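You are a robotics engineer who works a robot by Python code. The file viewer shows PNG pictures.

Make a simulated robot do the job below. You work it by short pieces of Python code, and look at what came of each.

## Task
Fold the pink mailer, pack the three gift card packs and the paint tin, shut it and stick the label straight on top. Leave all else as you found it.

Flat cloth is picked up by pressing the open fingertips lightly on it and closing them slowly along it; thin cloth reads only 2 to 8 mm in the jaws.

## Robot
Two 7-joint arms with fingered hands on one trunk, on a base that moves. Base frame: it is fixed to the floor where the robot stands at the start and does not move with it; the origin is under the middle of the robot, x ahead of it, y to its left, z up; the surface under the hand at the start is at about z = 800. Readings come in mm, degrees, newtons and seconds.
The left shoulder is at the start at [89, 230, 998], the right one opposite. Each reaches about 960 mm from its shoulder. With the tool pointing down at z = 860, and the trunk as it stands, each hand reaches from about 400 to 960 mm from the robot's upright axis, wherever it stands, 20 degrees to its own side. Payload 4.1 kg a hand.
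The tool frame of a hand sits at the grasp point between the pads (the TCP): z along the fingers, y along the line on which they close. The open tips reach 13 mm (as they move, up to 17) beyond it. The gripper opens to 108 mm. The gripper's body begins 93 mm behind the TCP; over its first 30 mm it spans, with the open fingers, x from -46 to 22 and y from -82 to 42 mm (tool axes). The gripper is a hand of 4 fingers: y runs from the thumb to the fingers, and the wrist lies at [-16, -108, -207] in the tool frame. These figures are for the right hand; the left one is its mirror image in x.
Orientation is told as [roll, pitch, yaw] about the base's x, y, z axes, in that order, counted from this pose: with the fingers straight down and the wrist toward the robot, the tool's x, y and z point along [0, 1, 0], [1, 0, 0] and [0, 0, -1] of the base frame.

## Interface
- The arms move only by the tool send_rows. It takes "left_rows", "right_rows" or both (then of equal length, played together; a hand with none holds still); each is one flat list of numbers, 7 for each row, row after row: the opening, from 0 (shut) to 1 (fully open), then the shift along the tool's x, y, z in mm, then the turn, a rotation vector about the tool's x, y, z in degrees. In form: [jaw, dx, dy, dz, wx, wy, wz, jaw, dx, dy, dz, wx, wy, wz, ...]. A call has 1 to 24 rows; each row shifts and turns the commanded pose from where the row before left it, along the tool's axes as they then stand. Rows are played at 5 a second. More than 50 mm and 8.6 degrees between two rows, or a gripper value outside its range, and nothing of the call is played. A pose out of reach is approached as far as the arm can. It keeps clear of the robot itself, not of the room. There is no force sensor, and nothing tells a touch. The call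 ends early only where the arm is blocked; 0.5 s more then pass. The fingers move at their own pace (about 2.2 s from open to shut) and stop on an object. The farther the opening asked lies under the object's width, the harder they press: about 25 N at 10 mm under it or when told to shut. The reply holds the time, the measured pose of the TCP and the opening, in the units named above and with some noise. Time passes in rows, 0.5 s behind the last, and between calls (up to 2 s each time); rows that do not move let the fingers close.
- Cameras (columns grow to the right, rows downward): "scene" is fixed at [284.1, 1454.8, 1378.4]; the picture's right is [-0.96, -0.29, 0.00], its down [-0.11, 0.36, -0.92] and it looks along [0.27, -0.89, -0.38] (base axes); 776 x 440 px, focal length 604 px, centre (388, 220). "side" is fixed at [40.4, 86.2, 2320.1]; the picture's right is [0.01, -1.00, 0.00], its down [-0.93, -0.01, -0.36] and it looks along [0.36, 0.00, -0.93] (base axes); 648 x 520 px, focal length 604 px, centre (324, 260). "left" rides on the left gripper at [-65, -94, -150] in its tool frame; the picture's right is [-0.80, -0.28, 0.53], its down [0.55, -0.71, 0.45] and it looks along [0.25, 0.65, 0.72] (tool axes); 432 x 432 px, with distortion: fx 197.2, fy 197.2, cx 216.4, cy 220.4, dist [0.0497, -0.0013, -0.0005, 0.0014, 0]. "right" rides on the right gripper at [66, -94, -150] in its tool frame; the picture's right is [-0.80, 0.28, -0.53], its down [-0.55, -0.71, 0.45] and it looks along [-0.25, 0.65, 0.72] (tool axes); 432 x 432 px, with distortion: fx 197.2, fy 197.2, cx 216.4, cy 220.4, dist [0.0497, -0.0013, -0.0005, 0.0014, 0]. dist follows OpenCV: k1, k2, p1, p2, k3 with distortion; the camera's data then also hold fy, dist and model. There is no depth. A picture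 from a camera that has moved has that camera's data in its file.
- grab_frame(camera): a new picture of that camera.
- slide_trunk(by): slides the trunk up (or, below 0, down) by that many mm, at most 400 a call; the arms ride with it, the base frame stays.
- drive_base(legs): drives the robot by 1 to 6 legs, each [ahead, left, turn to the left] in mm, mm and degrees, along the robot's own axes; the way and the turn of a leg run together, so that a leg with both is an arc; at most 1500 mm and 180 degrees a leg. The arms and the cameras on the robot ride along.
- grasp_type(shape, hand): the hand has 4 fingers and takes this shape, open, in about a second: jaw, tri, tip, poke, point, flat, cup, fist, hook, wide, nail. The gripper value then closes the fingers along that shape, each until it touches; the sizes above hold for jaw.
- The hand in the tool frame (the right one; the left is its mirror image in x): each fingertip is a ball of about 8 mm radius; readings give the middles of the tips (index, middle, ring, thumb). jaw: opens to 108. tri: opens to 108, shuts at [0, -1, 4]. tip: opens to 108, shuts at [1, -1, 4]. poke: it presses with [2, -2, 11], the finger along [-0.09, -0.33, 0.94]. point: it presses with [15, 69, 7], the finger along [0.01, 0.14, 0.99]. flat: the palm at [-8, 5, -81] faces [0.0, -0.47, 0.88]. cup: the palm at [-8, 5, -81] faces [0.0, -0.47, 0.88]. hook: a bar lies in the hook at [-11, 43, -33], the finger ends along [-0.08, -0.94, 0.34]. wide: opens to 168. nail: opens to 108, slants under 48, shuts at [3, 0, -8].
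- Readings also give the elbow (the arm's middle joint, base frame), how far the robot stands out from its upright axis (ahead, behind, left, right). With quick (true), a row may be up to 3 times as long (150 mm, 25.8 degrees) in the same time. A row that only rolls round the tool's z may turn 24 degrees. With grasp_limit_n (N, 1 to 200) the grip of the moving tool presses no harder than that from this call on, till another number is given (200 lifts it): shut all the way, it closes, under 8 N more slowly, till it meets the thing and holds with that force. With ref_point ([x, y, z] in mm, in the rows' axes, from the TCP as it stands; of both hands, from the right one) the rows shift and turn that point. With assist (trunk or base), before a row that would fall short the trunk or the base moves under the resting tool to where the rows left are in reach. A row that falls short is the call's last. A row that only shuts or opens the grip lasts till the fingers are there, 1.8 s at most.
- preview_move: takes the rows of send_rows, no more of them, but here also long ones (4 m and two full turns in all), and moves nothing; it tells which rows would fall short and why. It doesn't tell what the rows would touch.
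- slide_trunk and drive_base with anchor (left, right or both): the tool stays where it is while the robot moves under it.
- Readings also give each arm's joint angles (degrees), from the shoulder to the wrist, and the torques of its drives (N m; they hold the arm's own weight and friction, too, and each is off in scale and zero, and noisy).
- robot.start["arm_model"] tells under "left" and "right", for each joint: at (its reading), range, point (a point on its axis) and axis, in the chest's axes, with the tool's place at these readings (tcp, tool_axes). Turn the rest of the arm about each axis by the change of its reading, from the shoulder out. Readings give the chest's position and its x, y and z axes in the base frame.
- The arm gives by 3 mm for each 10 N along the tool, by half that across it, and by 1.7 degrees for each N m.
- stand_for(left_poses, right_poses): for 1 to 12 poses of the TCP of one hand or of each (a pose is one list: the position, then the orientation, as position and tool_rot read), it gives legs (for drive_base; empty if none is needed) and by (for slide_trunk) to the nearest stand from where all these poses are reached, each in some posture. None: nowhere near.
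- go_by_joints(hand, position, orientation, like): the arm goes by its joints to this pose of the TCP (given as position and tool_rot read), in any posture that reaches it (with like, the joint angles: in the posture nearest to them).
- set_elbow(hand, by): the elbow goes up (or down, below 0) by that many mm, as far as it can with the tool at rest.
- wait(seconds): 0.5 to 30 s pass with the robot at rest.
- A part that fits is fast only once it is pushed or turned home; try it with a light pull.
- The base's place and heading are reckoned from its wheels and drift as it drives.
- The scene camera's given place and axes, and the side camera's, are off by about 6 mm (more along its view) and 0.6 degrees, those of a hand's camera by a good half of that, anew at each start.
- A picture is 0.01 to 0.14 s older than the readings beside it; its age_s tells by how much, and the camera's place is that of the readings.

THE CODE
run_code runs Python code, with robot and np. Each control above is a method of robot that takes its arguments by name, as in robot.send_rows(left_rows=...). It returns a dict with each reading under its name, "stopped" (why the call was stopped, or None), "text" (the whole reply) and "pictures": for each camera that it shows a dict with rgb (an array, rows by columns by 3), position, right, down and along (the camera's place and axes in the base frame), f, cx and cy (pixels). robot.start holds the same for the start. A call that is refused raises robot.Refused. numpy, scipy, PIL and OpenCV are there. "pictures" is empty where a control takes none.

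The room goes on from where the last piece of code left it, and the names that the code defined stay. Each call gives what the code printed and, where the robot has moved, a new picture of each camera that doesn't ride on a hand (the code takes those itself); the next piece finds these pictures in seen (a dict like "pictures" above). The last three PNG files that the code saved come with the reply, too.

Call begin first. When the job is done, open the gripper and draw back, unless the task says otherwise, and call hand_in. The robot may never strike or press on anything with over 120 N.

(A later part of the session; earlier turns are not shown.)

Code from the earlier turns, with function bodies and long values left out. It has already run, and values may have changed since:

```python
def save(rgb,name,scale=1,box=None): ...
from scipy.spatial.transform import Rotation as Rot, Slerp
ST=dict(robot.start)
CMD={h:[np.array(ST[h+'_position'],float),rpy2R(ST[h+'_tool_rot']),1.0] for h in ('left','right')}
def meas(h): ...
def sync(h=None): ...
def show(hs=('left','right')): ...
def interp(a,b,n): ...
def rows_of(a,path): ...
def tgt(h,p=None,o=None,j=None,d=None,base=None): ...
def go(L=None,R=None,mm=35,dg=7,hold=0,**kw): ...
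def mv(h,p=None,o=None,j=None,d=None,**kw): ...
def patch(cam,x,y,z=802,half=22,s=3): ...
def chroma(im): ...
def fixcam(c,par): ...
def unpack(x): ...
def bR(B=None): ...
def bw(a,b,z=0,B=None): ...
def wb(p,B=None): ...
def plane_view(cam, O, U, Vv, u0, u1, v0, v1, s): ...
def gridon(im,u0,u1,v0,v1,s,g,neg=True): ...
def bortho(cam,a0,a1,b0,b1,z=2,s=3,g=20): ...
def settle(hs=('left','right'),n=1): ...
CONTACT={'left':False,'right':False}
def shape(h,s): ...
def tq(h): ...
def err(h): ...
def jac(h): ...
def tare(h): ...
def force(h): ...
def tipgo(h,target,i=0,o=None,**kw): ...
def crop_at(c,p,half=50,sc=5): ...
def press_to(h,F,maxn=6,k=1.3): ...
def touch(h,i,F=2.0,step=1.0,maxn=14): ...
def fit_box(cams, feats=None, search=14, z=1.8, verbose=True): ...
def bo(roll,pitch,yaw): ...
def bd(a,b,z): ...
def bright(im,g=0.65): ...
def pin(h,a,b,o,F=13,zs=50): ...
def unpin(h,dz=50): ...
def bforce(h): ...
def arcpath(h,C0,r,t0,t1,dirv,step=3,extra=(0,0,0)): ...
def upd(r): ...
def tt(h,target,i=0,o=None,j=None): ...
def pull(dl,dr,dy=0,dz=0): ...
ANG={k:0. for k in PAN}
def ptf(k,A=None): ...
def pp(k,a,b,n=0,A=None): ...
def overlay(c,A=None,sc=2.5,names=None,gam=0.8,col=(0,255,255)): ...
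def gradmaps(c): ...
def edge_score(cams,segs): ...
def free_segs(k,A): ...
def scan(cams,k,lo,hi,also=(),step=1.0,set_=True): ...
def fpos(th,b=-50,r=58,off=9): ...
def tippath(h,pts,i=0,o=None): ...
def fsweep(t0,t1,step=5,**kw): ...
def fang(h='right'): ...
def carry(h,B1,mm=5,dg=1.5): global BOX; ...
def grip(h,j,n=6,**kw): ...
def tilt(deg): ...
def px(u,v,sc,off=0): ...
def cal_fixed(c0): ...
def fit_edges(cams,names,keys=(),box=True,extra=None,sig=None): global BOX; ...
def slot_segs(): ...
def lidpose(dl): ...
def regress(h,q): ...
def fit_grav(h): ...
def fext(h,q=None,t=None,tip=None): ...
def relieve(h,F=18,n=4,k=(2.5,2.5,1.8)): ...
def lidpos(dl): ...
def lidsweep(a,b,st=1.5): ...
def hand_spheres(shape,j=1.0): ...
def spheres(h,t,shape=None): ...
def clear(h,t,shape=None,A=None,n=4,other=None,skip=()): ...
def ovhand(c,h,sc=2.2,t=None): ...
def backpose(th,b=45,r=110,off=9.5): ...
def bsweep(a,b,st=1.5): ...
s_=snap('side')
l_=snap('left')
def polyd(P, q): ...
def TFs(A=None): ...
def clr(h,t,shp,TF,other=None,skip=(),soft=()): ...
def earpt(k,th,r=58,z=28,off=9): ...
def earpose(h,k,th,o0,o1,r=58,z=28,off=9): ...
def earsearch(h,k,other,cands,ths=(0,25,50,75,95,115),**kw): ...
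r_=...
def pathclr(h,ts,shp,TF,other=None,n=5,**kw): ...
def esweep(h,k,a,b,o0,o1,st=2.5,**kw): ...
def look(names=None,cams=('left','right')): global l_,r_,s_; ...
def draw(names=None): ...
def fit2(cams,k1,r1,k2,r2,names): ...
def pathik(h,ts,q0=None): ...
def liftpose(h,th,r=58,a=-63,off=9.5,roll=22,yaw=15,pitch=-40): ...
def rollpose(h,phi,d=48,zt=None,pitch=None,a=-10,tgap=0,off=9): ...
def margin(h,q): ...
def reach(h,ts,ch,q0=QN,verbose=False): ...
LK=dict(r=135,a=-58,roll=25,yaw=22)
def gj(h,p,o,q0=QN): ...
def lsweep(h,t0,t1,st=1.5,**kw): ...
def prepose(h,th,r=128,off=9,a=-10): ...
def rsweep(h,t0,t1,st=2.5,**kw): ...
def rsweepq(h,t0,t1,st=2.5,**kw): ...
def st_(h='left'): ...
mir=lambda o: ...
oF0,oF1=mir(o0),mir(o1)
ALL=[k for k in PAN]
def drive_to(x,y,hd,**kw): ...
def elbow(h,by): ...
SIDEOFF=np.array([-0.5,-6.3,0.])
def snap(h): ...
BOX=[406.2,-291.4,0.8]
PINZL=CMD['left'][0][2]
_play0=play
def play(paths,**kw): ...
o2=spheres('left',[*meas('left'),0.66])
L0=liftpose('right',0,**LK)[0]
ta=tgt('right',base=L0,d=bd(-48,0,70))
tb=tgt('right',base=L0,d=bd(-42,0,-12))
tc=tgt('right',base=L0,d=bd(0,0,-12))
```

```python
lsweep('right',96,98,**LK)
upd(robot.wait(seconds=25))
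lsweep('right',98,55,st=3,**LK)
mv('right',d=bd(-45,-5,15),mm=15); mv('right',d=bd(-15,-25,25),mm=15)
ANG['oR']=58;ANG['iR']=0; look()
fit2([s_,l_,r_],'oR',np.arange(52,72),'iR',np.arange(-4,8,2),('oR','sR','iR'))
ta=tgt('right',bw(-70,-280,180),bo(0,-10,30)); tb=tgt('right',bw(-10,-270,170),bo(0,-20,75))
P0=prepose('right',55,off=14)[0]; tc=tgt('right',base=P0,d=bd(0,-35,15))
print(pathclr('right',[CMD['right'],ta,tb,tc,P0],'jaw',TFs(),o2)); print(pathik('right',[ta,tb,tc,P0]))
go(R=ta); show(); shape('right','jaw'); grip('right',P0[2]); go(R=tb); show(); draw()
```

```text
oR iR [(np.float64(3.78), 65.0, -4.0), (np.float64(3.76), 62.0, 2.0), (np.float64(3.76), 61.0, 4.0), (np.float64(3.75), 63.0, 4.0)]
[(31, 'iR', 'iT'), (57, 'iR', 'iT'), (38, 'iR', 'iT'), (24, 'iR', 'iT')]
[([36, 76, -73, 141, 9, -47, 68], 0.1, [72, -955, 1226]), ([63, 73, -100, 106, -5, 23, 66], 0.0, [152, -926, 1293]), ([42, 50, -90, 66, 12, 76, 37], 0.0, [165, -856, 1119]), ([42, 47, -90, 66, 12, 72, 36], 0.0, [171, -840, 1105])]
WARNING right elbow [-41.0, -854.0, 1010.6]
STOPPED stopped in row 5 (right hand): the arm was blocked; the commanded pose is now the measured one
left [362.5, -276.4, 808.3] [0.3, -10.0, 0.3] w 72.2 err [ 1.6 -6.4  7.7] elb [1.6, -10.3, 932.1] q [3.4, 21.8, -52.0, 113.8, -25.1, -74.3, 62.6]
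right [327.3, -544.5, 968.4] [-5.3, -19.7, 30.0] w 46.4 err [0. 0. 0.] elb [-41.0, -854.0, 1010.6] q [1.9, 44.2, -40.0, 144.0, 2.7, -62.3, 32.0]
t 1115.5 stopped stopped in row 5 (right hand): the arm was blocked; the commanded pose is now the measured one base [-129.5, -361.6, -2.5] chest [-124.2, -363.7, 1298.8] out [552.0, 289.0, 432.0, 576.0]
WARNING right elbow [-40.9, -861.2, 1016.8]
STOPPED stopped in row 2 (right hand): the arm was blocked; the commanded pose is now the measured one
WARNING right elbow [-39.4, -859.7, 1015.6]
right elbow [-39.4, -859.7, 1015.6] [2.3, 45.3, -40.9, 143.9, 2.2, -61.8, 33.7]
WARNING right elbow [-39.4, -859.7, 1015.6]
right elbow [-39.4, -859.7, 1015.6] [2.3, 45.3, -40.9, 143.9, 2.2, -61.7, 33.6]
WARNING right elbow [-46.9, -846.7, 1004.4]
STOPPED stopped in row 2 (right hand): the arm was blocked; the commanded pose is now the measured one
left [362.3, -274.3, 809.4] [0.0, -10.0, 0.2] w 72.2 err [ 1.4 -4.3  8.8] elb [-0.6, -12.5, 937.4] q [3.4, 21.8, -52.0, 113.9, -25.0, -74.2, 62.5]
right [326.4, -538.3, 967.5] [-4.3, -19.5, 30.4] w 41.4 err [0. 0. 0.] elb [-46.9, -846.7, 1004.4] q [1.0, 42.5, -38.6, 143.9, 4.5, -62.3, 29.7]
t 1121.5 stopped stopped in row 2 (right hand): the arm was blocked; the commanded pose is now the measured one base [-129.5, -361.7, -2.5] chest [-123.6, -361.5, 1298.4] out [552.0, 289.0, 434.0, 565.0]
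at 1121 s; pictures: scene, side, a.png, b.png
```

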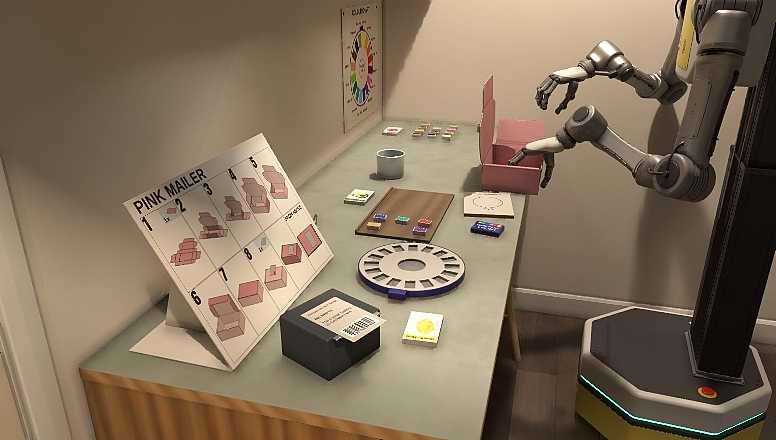

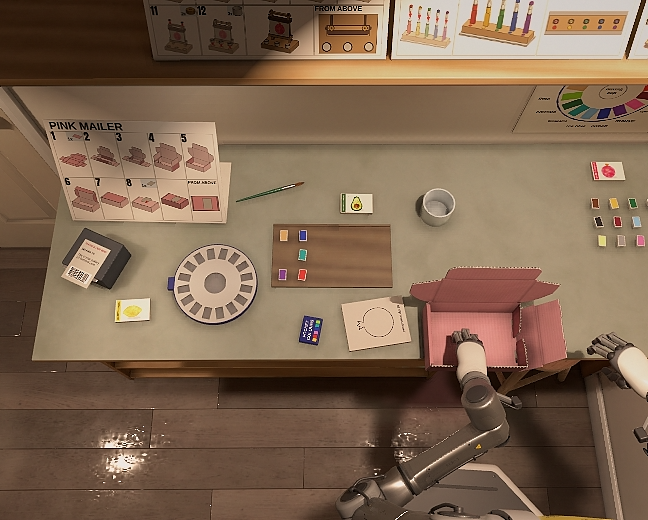

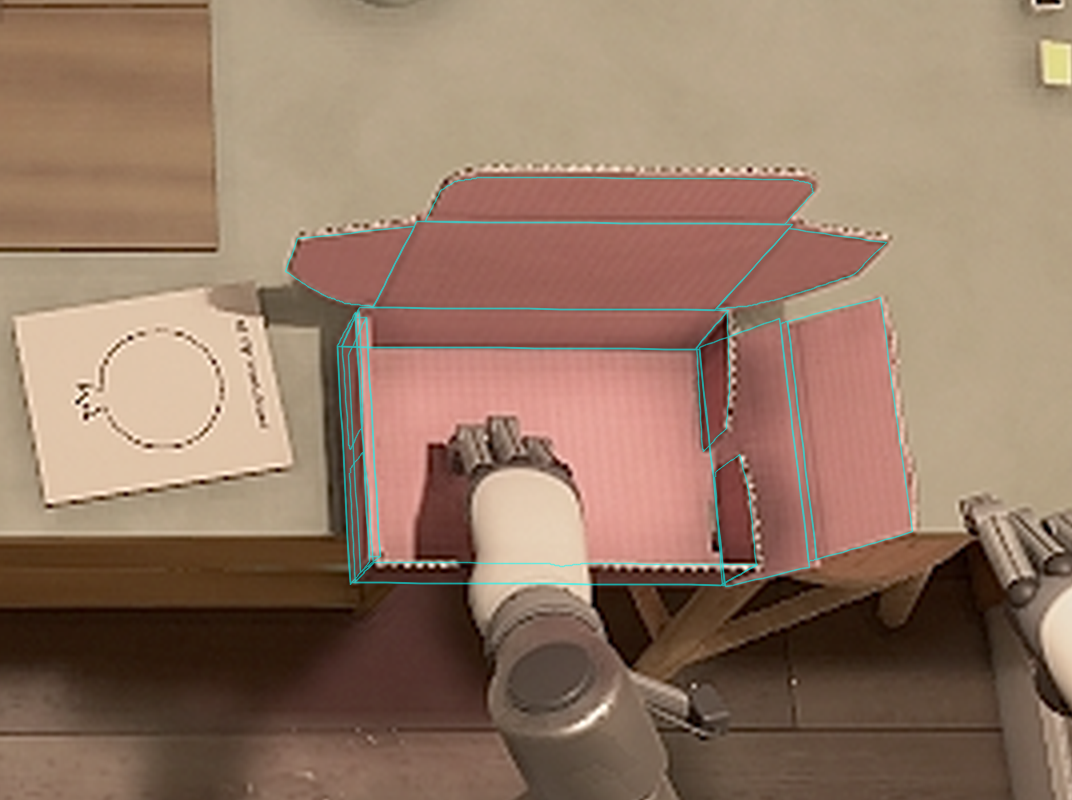

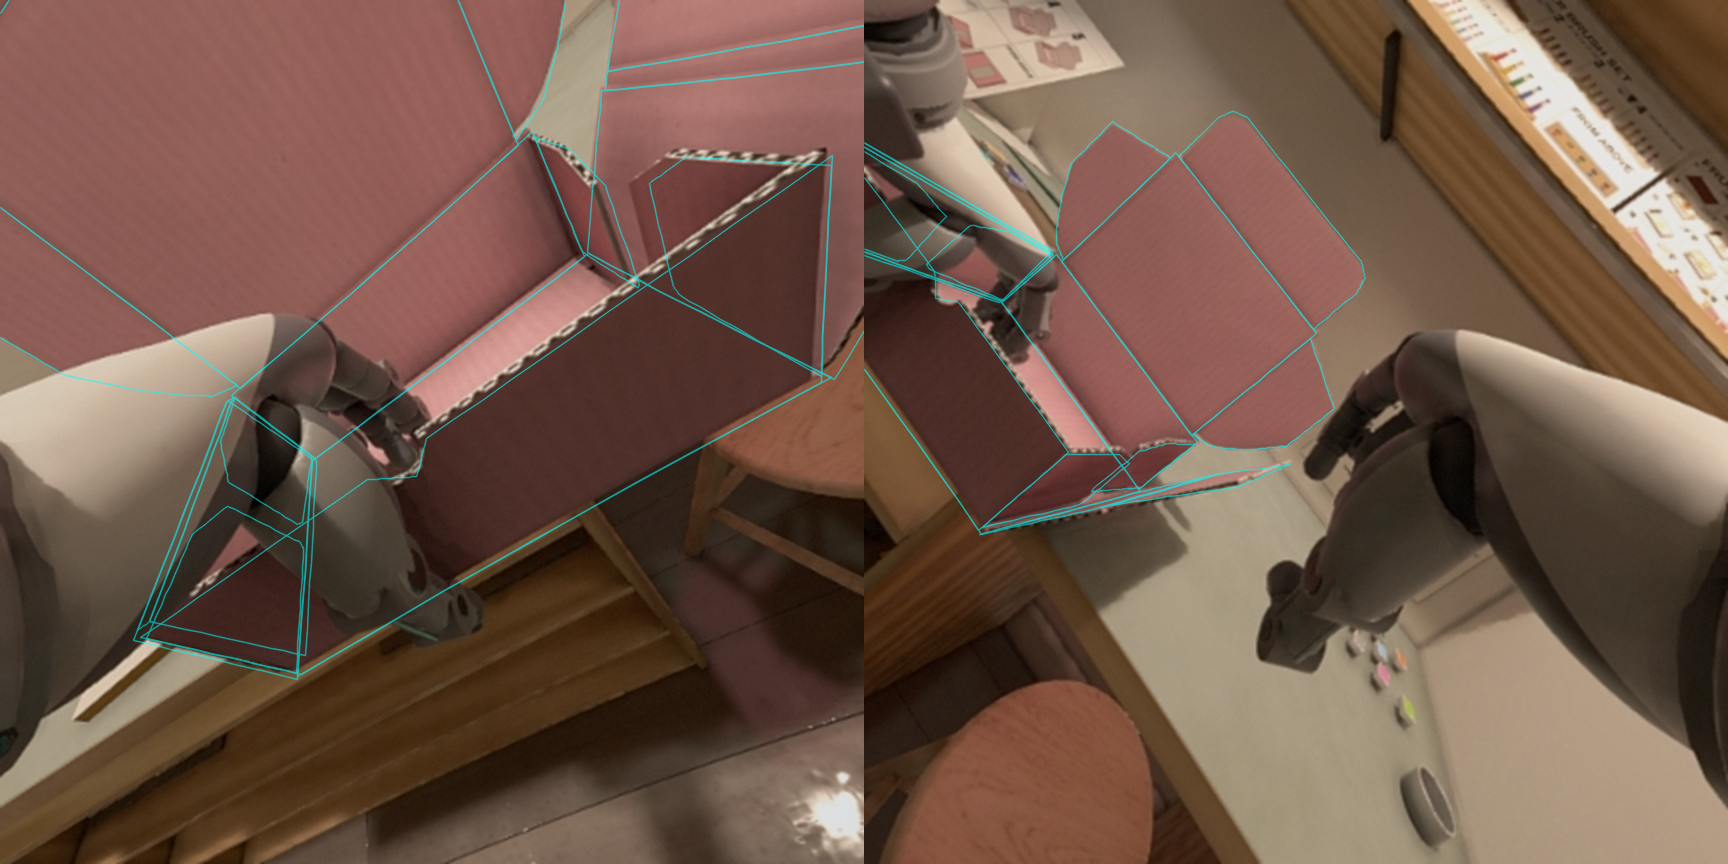

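```python
mv('left',d=[0,0,10],mm=3); mv('left',d=bd(-3,0,14),mm=4); CONTACT['left']=False
r=upd(robot.drive_base(legs=[[-10.,45.,0.]],anchor='left')); print(r['stopped'])
for h in ('left','right'):
    j=CMD[h][2]; sync(h); CMD[h][2]=j
show()
print(robot.preview_move(right_rows=rows_of(CMD['right'],[tgt('right',d=[40,0,0])]))['text'])
```

```text
WARNING right elbow [-46.9, -846.7, 1004.4]
WARNING right elbow [-46.9, -846.7, 1004.4]
None
left [358.5, -274.6, 832.8] [0.0, -10.0, 0.2] w 72.2 err [0. 0. 0.] elb [14.3, -2.5, 929.3] q [7.0, 15.9, -54.0, 113.4, -26.0, -80.5, 61.1]
right [318.9, -491.9, 967.7] [-4.3, -19.5, 30.4] w 45.4 err [0. 0. 0.] elb [-55.5, -802.2, 1002.5] q [1.0, 42.5, -38.7, 143.9, 4.4, -62.4, 29.8]
t 1125.4 stopped None base [-132.6, -317.4, -2.5] chest [-132.8, -315.7, 1298.9] out [559.0, 289.0, 390.0, 566.0]
every row is in reach
right fingertips at the last pose, as now bent (base frame): [[379.0, -470.0, 974.0], [388.0, -486.0, 975.0], [395.0, -501.0, 980.0], [335.0, -509.0, 955.0]]
at 1125 s; pictures: scene, side
```

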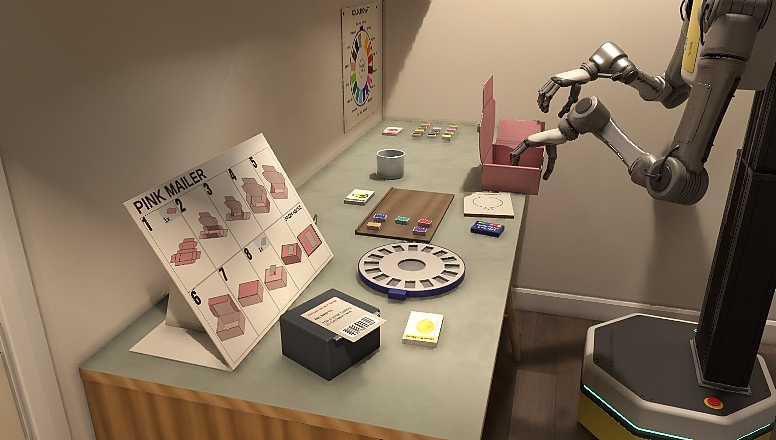

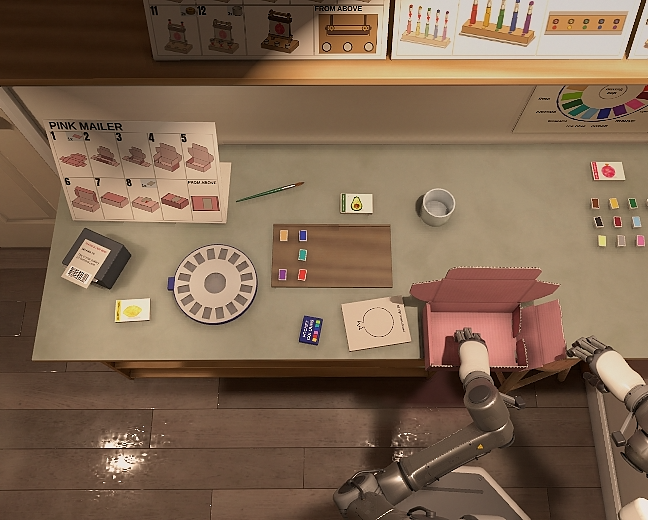

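```python
class Halt(Exception): pass
ELIM=[-745,-815]
def play(paths,**kw):
    n=max(len(v) for v in paths.values())
    paths={h:list(v)+[v[-1]]*(n-len(v)) for h,v in paths.items()}
    i=0
    while i<n:
        m=24
        if 'right' in paths:
            ey=ST['right_elbow'][1]; q4=ST['right_joint angles'][3]
            if ey<-560:
                # limit travel per piece so that the elbow cannot surprise me
                budget=np.interp(ey,[-800,-740,-680,-560],[12,30,70,200])*(0.4 if q4>132 else 1)
                m=0; s=0; prv=CMD['right']
                for t in paths['right'][i:i+24]:
                    s+=np.linalg.norm(t[0]-prv[0])+4*np.degrees(Rot.from_matrix(t[1]@prv[1].T).magnitude()); prv=t
                    if m>0 and s>budget: break
                    m+=1
        ok=_play0({h:v[i:i+m] for h,v in paths.items()},**kw); i+=m
        if not ok: raise Halt('blocked')
        if 'right' in paths:
            if ST['right_elbow'][1]<ELIM[0]: elbow('right',-35)
            if ST['right_elbow'][1]<ELIM[1]: raise Halt('elbow %s'%ST['right_elbow'])
    return True
mv('right',d=[45,-10,0],mm=9); show()
```

```text
right elbow [-63.3, -760.0, 974.2] [-1.2, 35.0, -32.6, 143.4, 8.6, -65.6, 20.2]
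right elbow [-76.8, -700.1, 941.0] [-3.2, 23.7, -24.6, 143.0, 13.2, -71.2, 6.7]
left [358.7, -274.3, 831.8] [0.0, -10.0, 0.2] w 72.2 err [ 0.2  0.3 -1. ] elb [17.4, -1.5, 926.9] q [7.0, 15.9, -54.0, 113.6, -26.0, -80.6, 61.0]
right [361.9, -501.7, 966.4] [-4.2, -19.0, 30.3] w 45.4 err [-2.   0.2 -1.3] elb [-42.8, -703.5, 945.8] q [0.9, 24.1, -22.5, 139.3, 16.5, -71.7, 6.8]
t 1130.4 stopped None base [-132.6, -317.5, -2.5] chest [-132.3, -314.8, 1297.3] out [563.0, 289.0, 390.0, 461.0]
at 1130 s; pictures: scene, side
```

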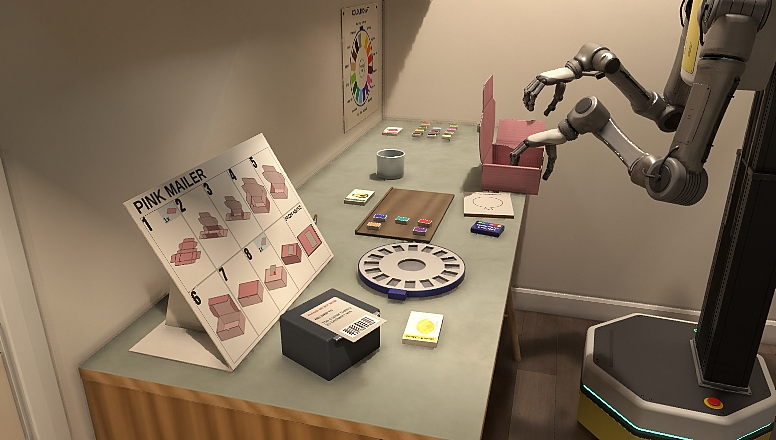

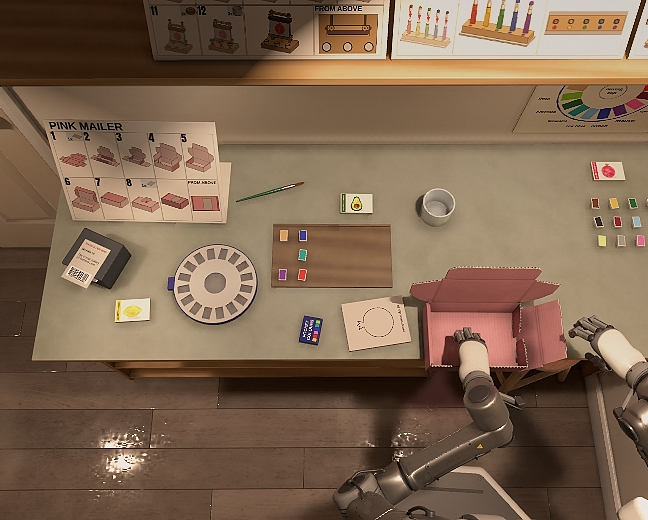

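```python
def refit(keys=(),cams='lr',names=None,sig=2.5):
    global BOX,SIDEOFF,s_
    names=names or ALL
    look(); B0=list(BOX)
    fit_edges([s_],names,box=True,sig=sig); Bs=list(BOX)
    BOX=list(B0); C=[c for c,n in ((l_,'l'),(r_,'r')) if n in cams]
    fit_edges(C,names,box=True,sig=sig)
    d=np.array([BOX[0]-Bs[0],BOX[1]-Bs[1],0.]); print('side offset change',d.round(1))
    SIDEOFF=SIDEOFF+d; s_=snap('side')
    if keys: fit_edges(C+[s_],names,keys=keys,box=False,sig=2)
    draw()
ANG['oR']=63; ANG['iR']=0
refit(keys=('oR',))
tb=tgt('right',bw(-10,-265,165),bo(0,-22,70))
P0=prepose('right',59,off=14)[0]; tc=tgt('right',base=P0,d=bd(0,-25,15))
print(pathclr('right',[CMD['right'],tb,tc,P0],'jaw',TFs(),None))
seq=interp(CMD['right'],tb,3)+interp(tb,tc,3)+[P0,rollpose('right',0)[0],rollpose('right',90)[0],rollpose('right',180)[0]]
for x in pathik('right',seq): print(x)
```

```text
edgefit [ 406.3 -288.7    0.6] {} 6.96
edgefit [ 405.7 -289.     0.8] {} 4.23
side offset change [-0.7 -0.2  0. ]
edgefit [ 405.7 -289.     0.8] {'oR': 63.0} 5.14
[(30, 'iR', 'iT'), (26, 'iR', 'iT'), (14, 'iR', 'iT')]
([4, 34, -16, 135, 43, -64, -5], 0.0, [-30, -764, 980])
([8, 40, -11, 127, 68, -63, -23], 0.0, [-4, -797, 1009])
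([14, 41, -7, 116, 88, -71, -42], 0.0, [33, -805, 1026])
([13, 36, -3, 104, 101, -76, -58], 0.0, [34, -779, 1005])
([15, 31, 0, 90, 111, -84, -73], 0.0, [51, -750, 991])
([20, 26, 2, 72, 118, -97, -86], 0.0, [85, -721, 989])
([20, 24, 0, 72, 116, -95, -87], 0.0, [86, -707, 982])
([18, 23, -5, 91, 105, -85, -73], 0.0, [74, -696, 972])
([19, 20, -16, 97, 87, -79, -64], 0.0, [83, -672, 967])
([25, 20, -30, 101, 60, -85, -47], 0.0, [113, -665, 979])
at 1130 s; pictures: a.png, b.png
```

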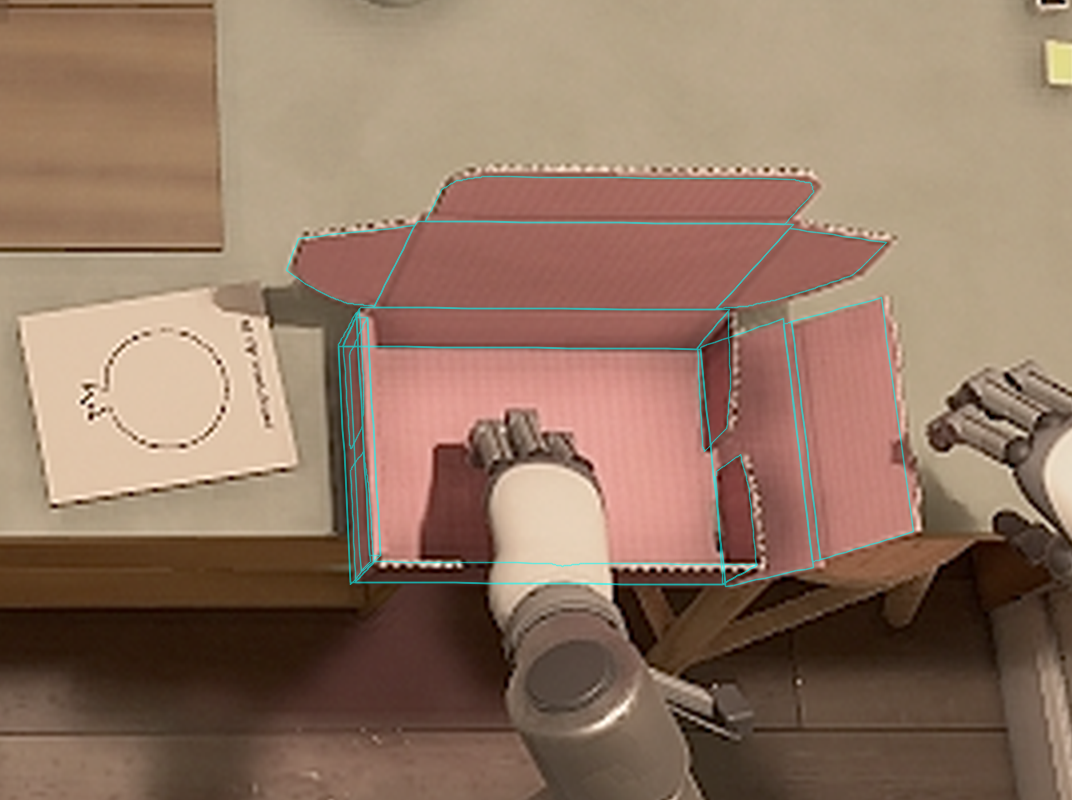

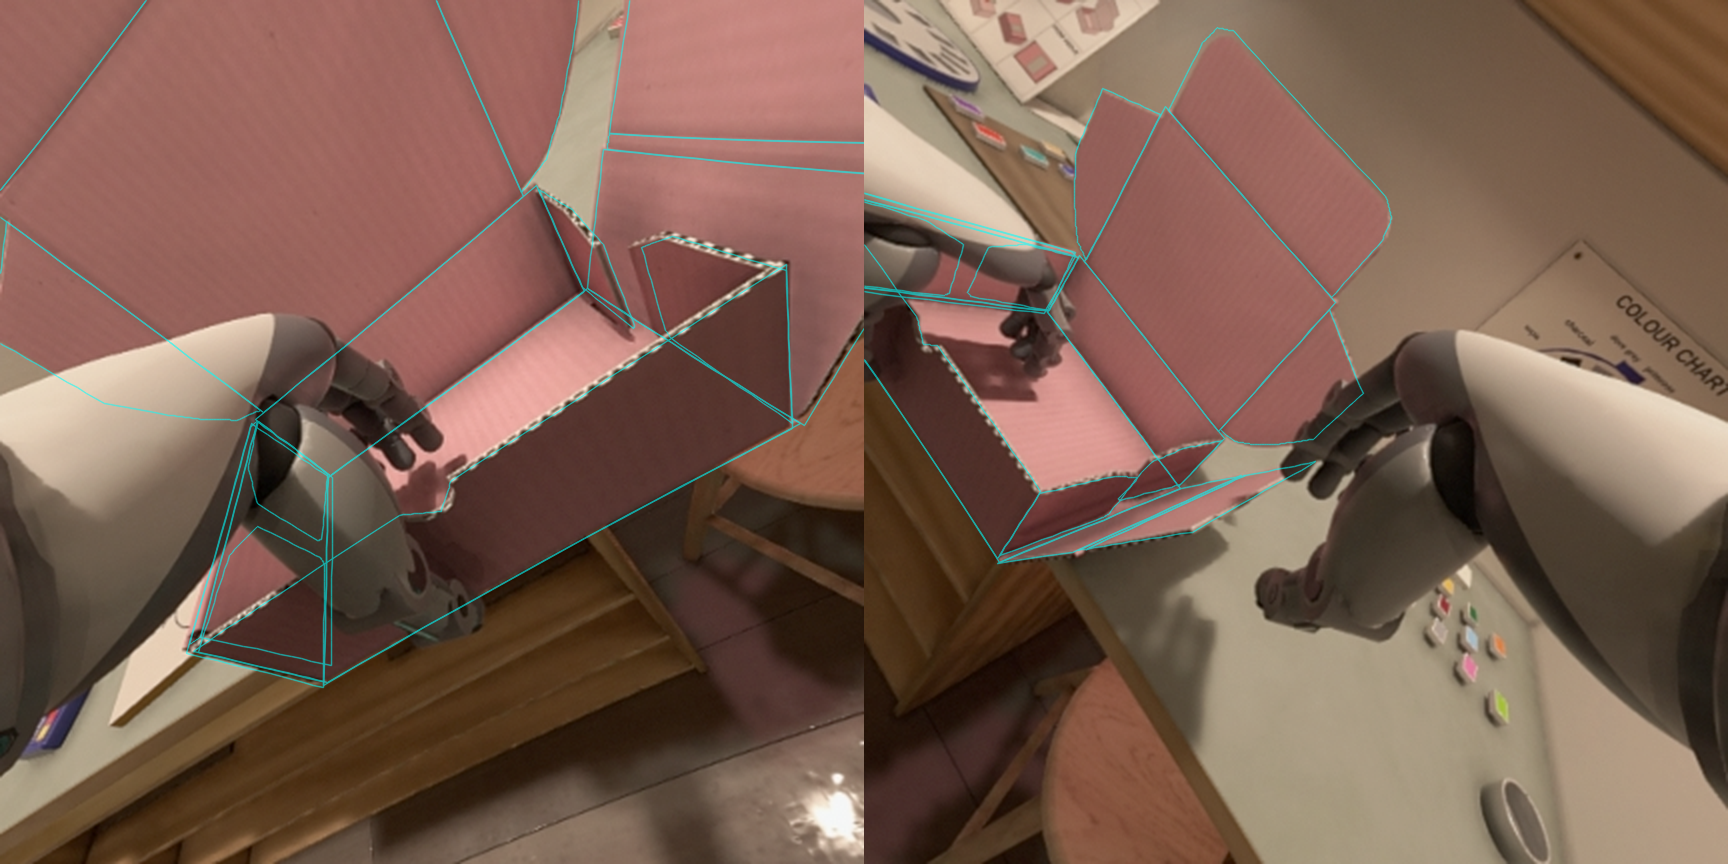

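```python
tp=tgt('left',bw(-45,20,16),bo(0,-8,0),0.66)
go(L=tp,mm=6); go(L=tp); CONTACT['left']=True
for k in range(7):
    mv('left',d=[0,0,-2.2]); f=fext('left',tip=1)
    if f[2]>13: break
st_()
tb[2]=P0[2]
go(R=tb,mm=15,dg=4); show()
go(R=tc,mm=15,dg=4); go(R=P0,mm=10); show(); st_('right')
```

```text
F [-2.1  1.2 14.4] w 71.8 [array([-0.3,  9.3, 10.4]), array([ 0.5, 29.1, 10.5]), array([ 0.9, 47.4, 14.3]), array([-86.1,  24. ,  -2.8])]
right elbow [-31.7, -687.3, 938.3] [2.5, 20.8, -10.6, 135.8, 37.2, -74.5, -11.8]
right elbow [8.5, -660.8, 939.7] [8.2, 15.0, 5.5, 127.4, 59.5, -88.5, -32.9]
left [361.6, -269.4, 807.8] [0.1, -9.2, 0.8] w 72.1 err [1.2 0.2 2.8] elb [12.9, -2.5, 926.3] q [6.3, 15.8, -53.4, 109.5, -26.1, -77.3, 62.4]
right [400.4, -554.9, 965.9] [0.1, -21.9, 70.9] w 57.7 err [ 1.2 -0.8  0.9] elb [50.4, -697.9, 963.6] q [14.6, 21.1, 8.7, 116.0, 76.7, -94.6, -43.8]
t 1143.6 stopped None base [-132.6, -317.5, -2.5] chest [-133.6, -315.9, 1297.3] out [595.0, 289.0, 390.0, 447.0]
left [361.8, -269.4, 808.2] [0.0, -9.4, 0.8] w 71.8 err [1.4 0.2 3.2] elb [12.9, -2.5, 926.3] q [6.3, 15.8, -53.4, 109.6, -26.2, -77.3, 62.4]
right [398.9, -510.2, 875.7] [0.4, -55.6, 90.3] w 57.7 err [ 0.3 -0.9  0.9] elb [88.0, -671.1, 964.6] q [19.5, 17.2, 10.5, 73.9, 107.2, -101.4, -83.3]
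t 1149.0 stopped None base [-132.6, -317.5, -2.5] chest [-133.5, -315.7, 1297.4] out [613.0, 289.0, 390.0, 450.0]
F [ 1.7 -0.8 -2.4] w 57.7 [array([ -17.8, -196.8,  104.1]), array([   0.9, -197.6,  102.7]), array([  17. , -200.3,  106.8]), array([  -6.3, -239.3,   43.7])]
at 1149 s; pictures: scene, side
```

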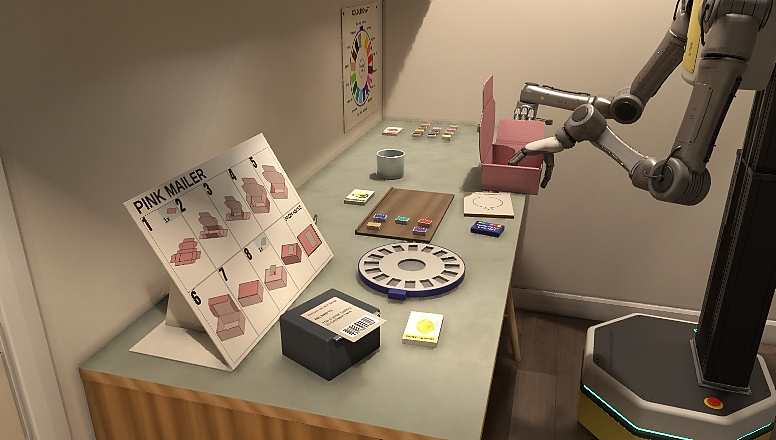

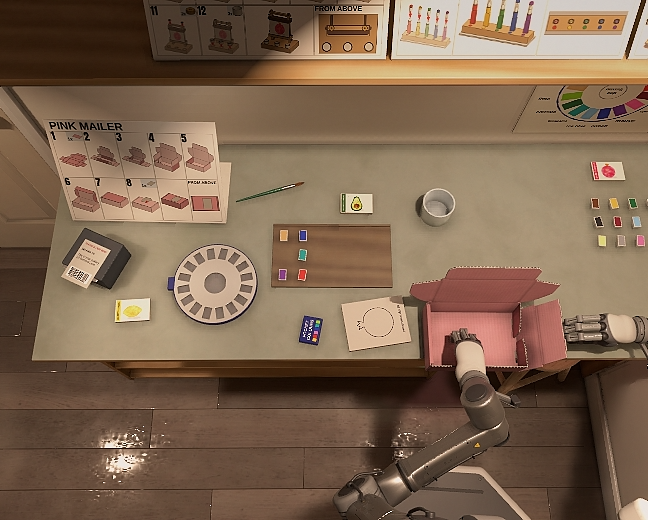

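```python
play({'right':[prepose('right',t)[0] for t in np.linspace(59,90,17)]})
rsweep('right',0,60); st_('right')
rsweepq('right',60,100); st_('right')
rsweepq('right',100,140); st_('right')
rsweepq('right',140,158,st=2); st_('right'); show()
ANG['oR']=90;ANG['sR']=79;ANG['iR']=79; look()
```

```text
F [ 1.6 -2.   0.7] w 58.6 [array([-18.7, -77.1, 110. ]), array([  0.5, -77.6, 111.1]), array([ 16.8, -79.5, 115.1]), array([  -6. , -137.9,   69.1])]
F [ 0.7 -2.7  0.1] w 53.3 [array([-18.7, -65.3,  79. ]), array([  0.3, -63.8,  79.2]), array([ 17. , -69.3,  81.8]), array([  -7. , -127.6,   50.8])]
F [ 0.8 -1.8  2.6] w 37.7 [array([-17.2, -75.2,  47.3]), array([  1.7, -73.9,  47. ]), array([ 18. , -77.5,  50.5]), array([  -6.8, -126.1,   48.1])]
F [ 1.2 -2.7  4.3] w 27.4 [array([-19.1, -87.9,  33.2]), array([ -0.1, -87.1,  33.9]), array([ 17.3, -87.1,  37.4]), array([  -8.1, -127.9,   35.5])]
left [362.0, -269.1, 808.0] [0.0, -9.2, 0.7] w 72.2 err [1.6 0.5 3. ] elb [12.9, -2.5, 926.3] q [6.4, 15.8, -53.4, 109.5, -26.1, -77.2, 62.4]
right [397.4, -396.3, 837.2] [0.1, 0.0, 90.8] w 27.4 err [ 0.3 -0.8 -0.8] elb [108.1, -636.1, 966.4] q [23.1, 14.8, -25.7, 102.0, 55.3, -90.7, -48.8]
t 1168.1 stopped None base [-132.6, -317.5, -2.5] chest [-132.9, -315.1, 1298.3] out [609.0, 289.0, 390.0, 384.0]
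at 1168 s; pictures: scene, side, a.png, b.png
```

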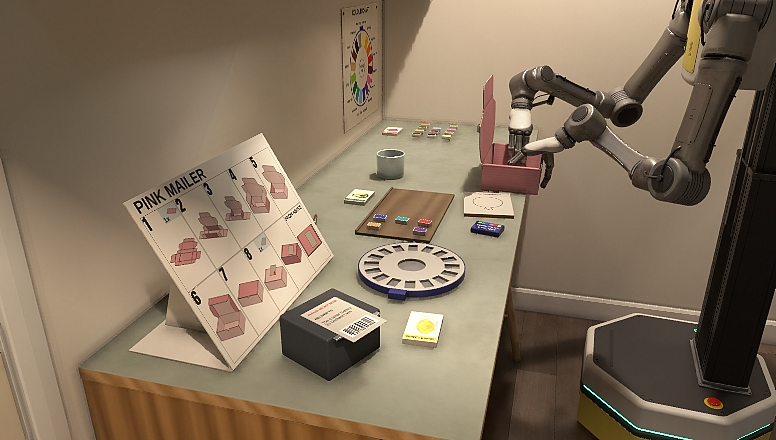

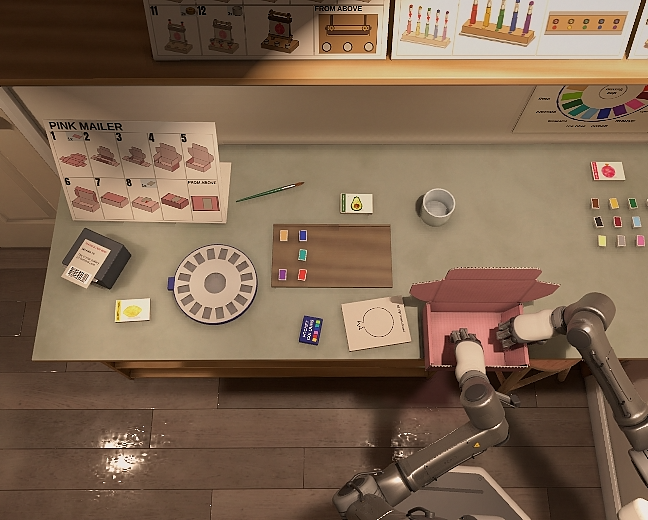

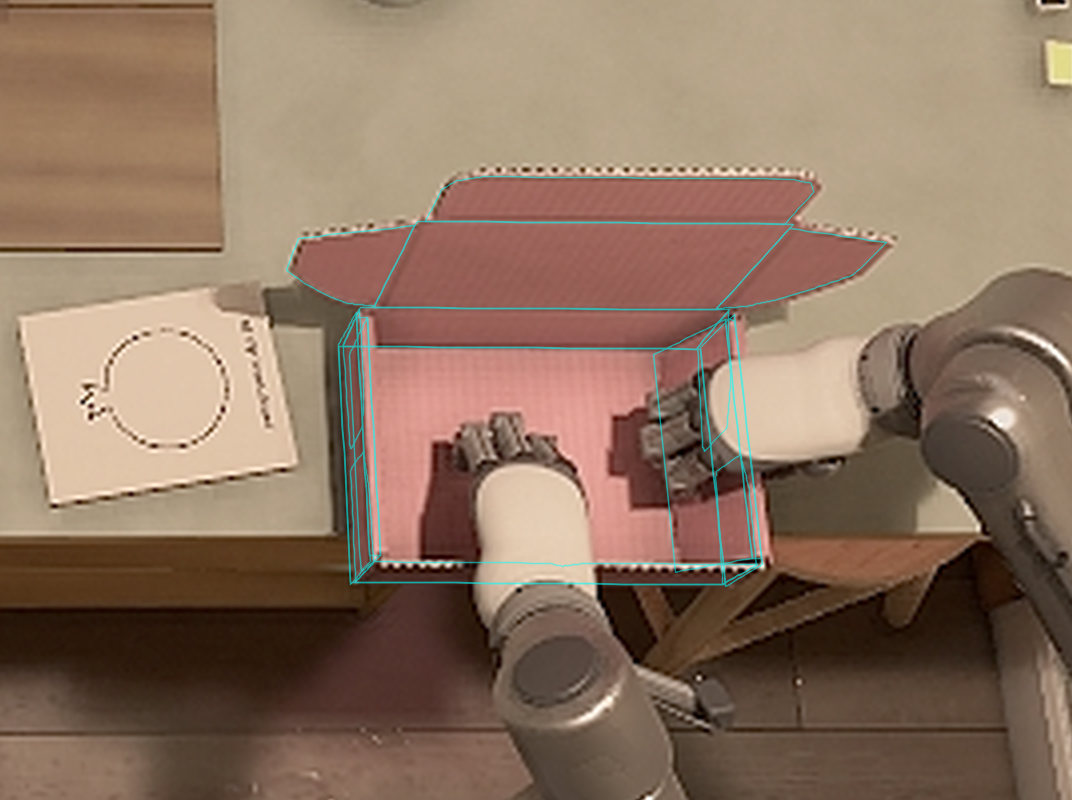

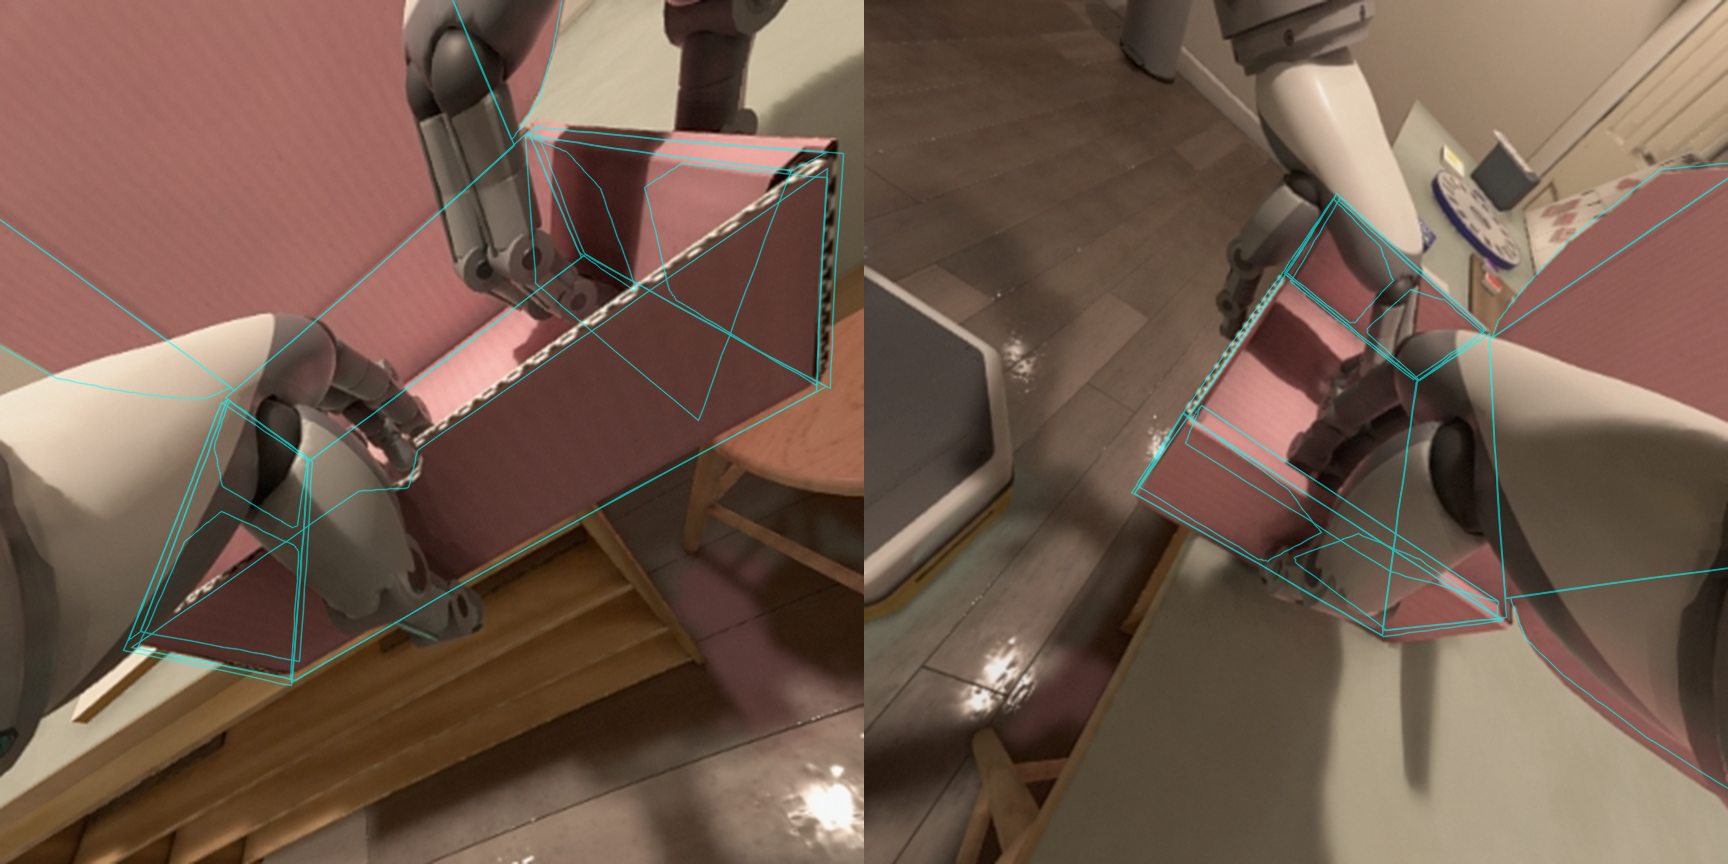

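```python
CONTACT['right']=True
mv('right',j=0.16,d=bd(0,-2,-1),hold=2); st_('right')
mv('right',j=0.0,d=bd(0,-2,0),hold=4); st_('right')
for i in range(9):
    w0=ST['right_gripper_width']; f=fext('right',tip=1)
    d=np.array([0,np.clip(f[1]*0.25,-1.2,1.2),np.clip((f[2]-1)*0.3,-1,1.5)])
    mv('right',j=0,d=d,hold=5); st_('right')
    if ST['right_gripper_width']<11 and abs(w0-ST['right_gripper_width'])<0.7: break
look(names=[]); save(l_['rgb'],'c.png',5,(172,30,432,230))
```

```text
F [ 0.3 -3.3  2.4] w 21.9 [array([-19.3, -92.4,  31.5]), array([ -1.1, -92.4,  31.4]), array([ 15.5, -92.6,  34.2]), array([ -11.2, -127. ,   31.9])]
F [-0.4 -1.   2. ] w 20.6 [array([-19. , -92.3,  31.9]), array([ -1.8, -92.5,  32.2]), array([ 16.3, -93.4,  36. ]), array([ -11. , -125.5,   33.1])]
F [-1.  -1.3  1.1] w 20.1 [array([-20.5, -96.3,  32. ]), array([ -1.8, -96.2,  32. ]), array([ 16.7, -96.2,  35.1]), array([ -10.7, -128.1,   33. ])]
F [-1.5 -1.4  0.8] w 20.1 [array([-19.4, -95.5,  32.9]), array([  0.1, -95.8,  32.7]), array([ 16. , -95.9,  36.4]), array([  -9.7, -125.9,   33.5])]
F [ 1.3 -1.1  1.6] w 18.5 [array([-19.2, -97.2,  31.7]), array([ -0.5, -96.6,  32.9]), array([ 16.3, -97.4,  35.8]), array([  -9.6, -126.4,   32.8])]
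F [ 1.5 -1.7  1.1] w 18.3 [array([-18.2, -97.6,  31.6]), array([ -1.2, -97.6,  32.1]), array([ 16.3, -97.6,  35.6]), array([ -10.2, -126.4,   33.6])]
F [ 2.  -3.3  1.4] w 16.3 [array([ -20.6, -100.1,   31.3]), array([  -0.6, -100.1,   31.6]), array([ 17.3, -99.8,  35.7]), array([ -11.2, -127.3,   32.4])]
F [ 0.9 -4.   1.7] w 15.0 [array([-20.7, -99.6,  31.1]), array([  -1.9, -101.1,   31.4]), array([  16.5, -100.1,   36. ]), array([ -10.3, -125.3,   31.8])]
F [ 0.3 -5.   0. ] w 12.7 [array([ -19.5, -106.1,   32. ]), array([  -2.2, -104.9,   33.3]), array([  16.5, -103.3,   37. ]), array([ -11.3, -125.6,   34. ])]
F [ 0.4 -3.1  1.3] w 10.5 [array([ -20.1, -105.8,   32.3]), array([  -1.4, -104.9,   31.2]), array([  17.2, -104.8,   36.1]), array([ -11.1, -125.8,   34. ])]
F [-1.  -0.9 -1.2] w 9.9 [array([ -19.5, -106.4,   32. ]), array([  -0.8, -105.4,   30.9]), array([  17.8, -105.2,   35.8]), array([ -10.4, -126.3,   33.7])]
at 1186 s; pictures: scene, side, a.png, b.png, c.png
```

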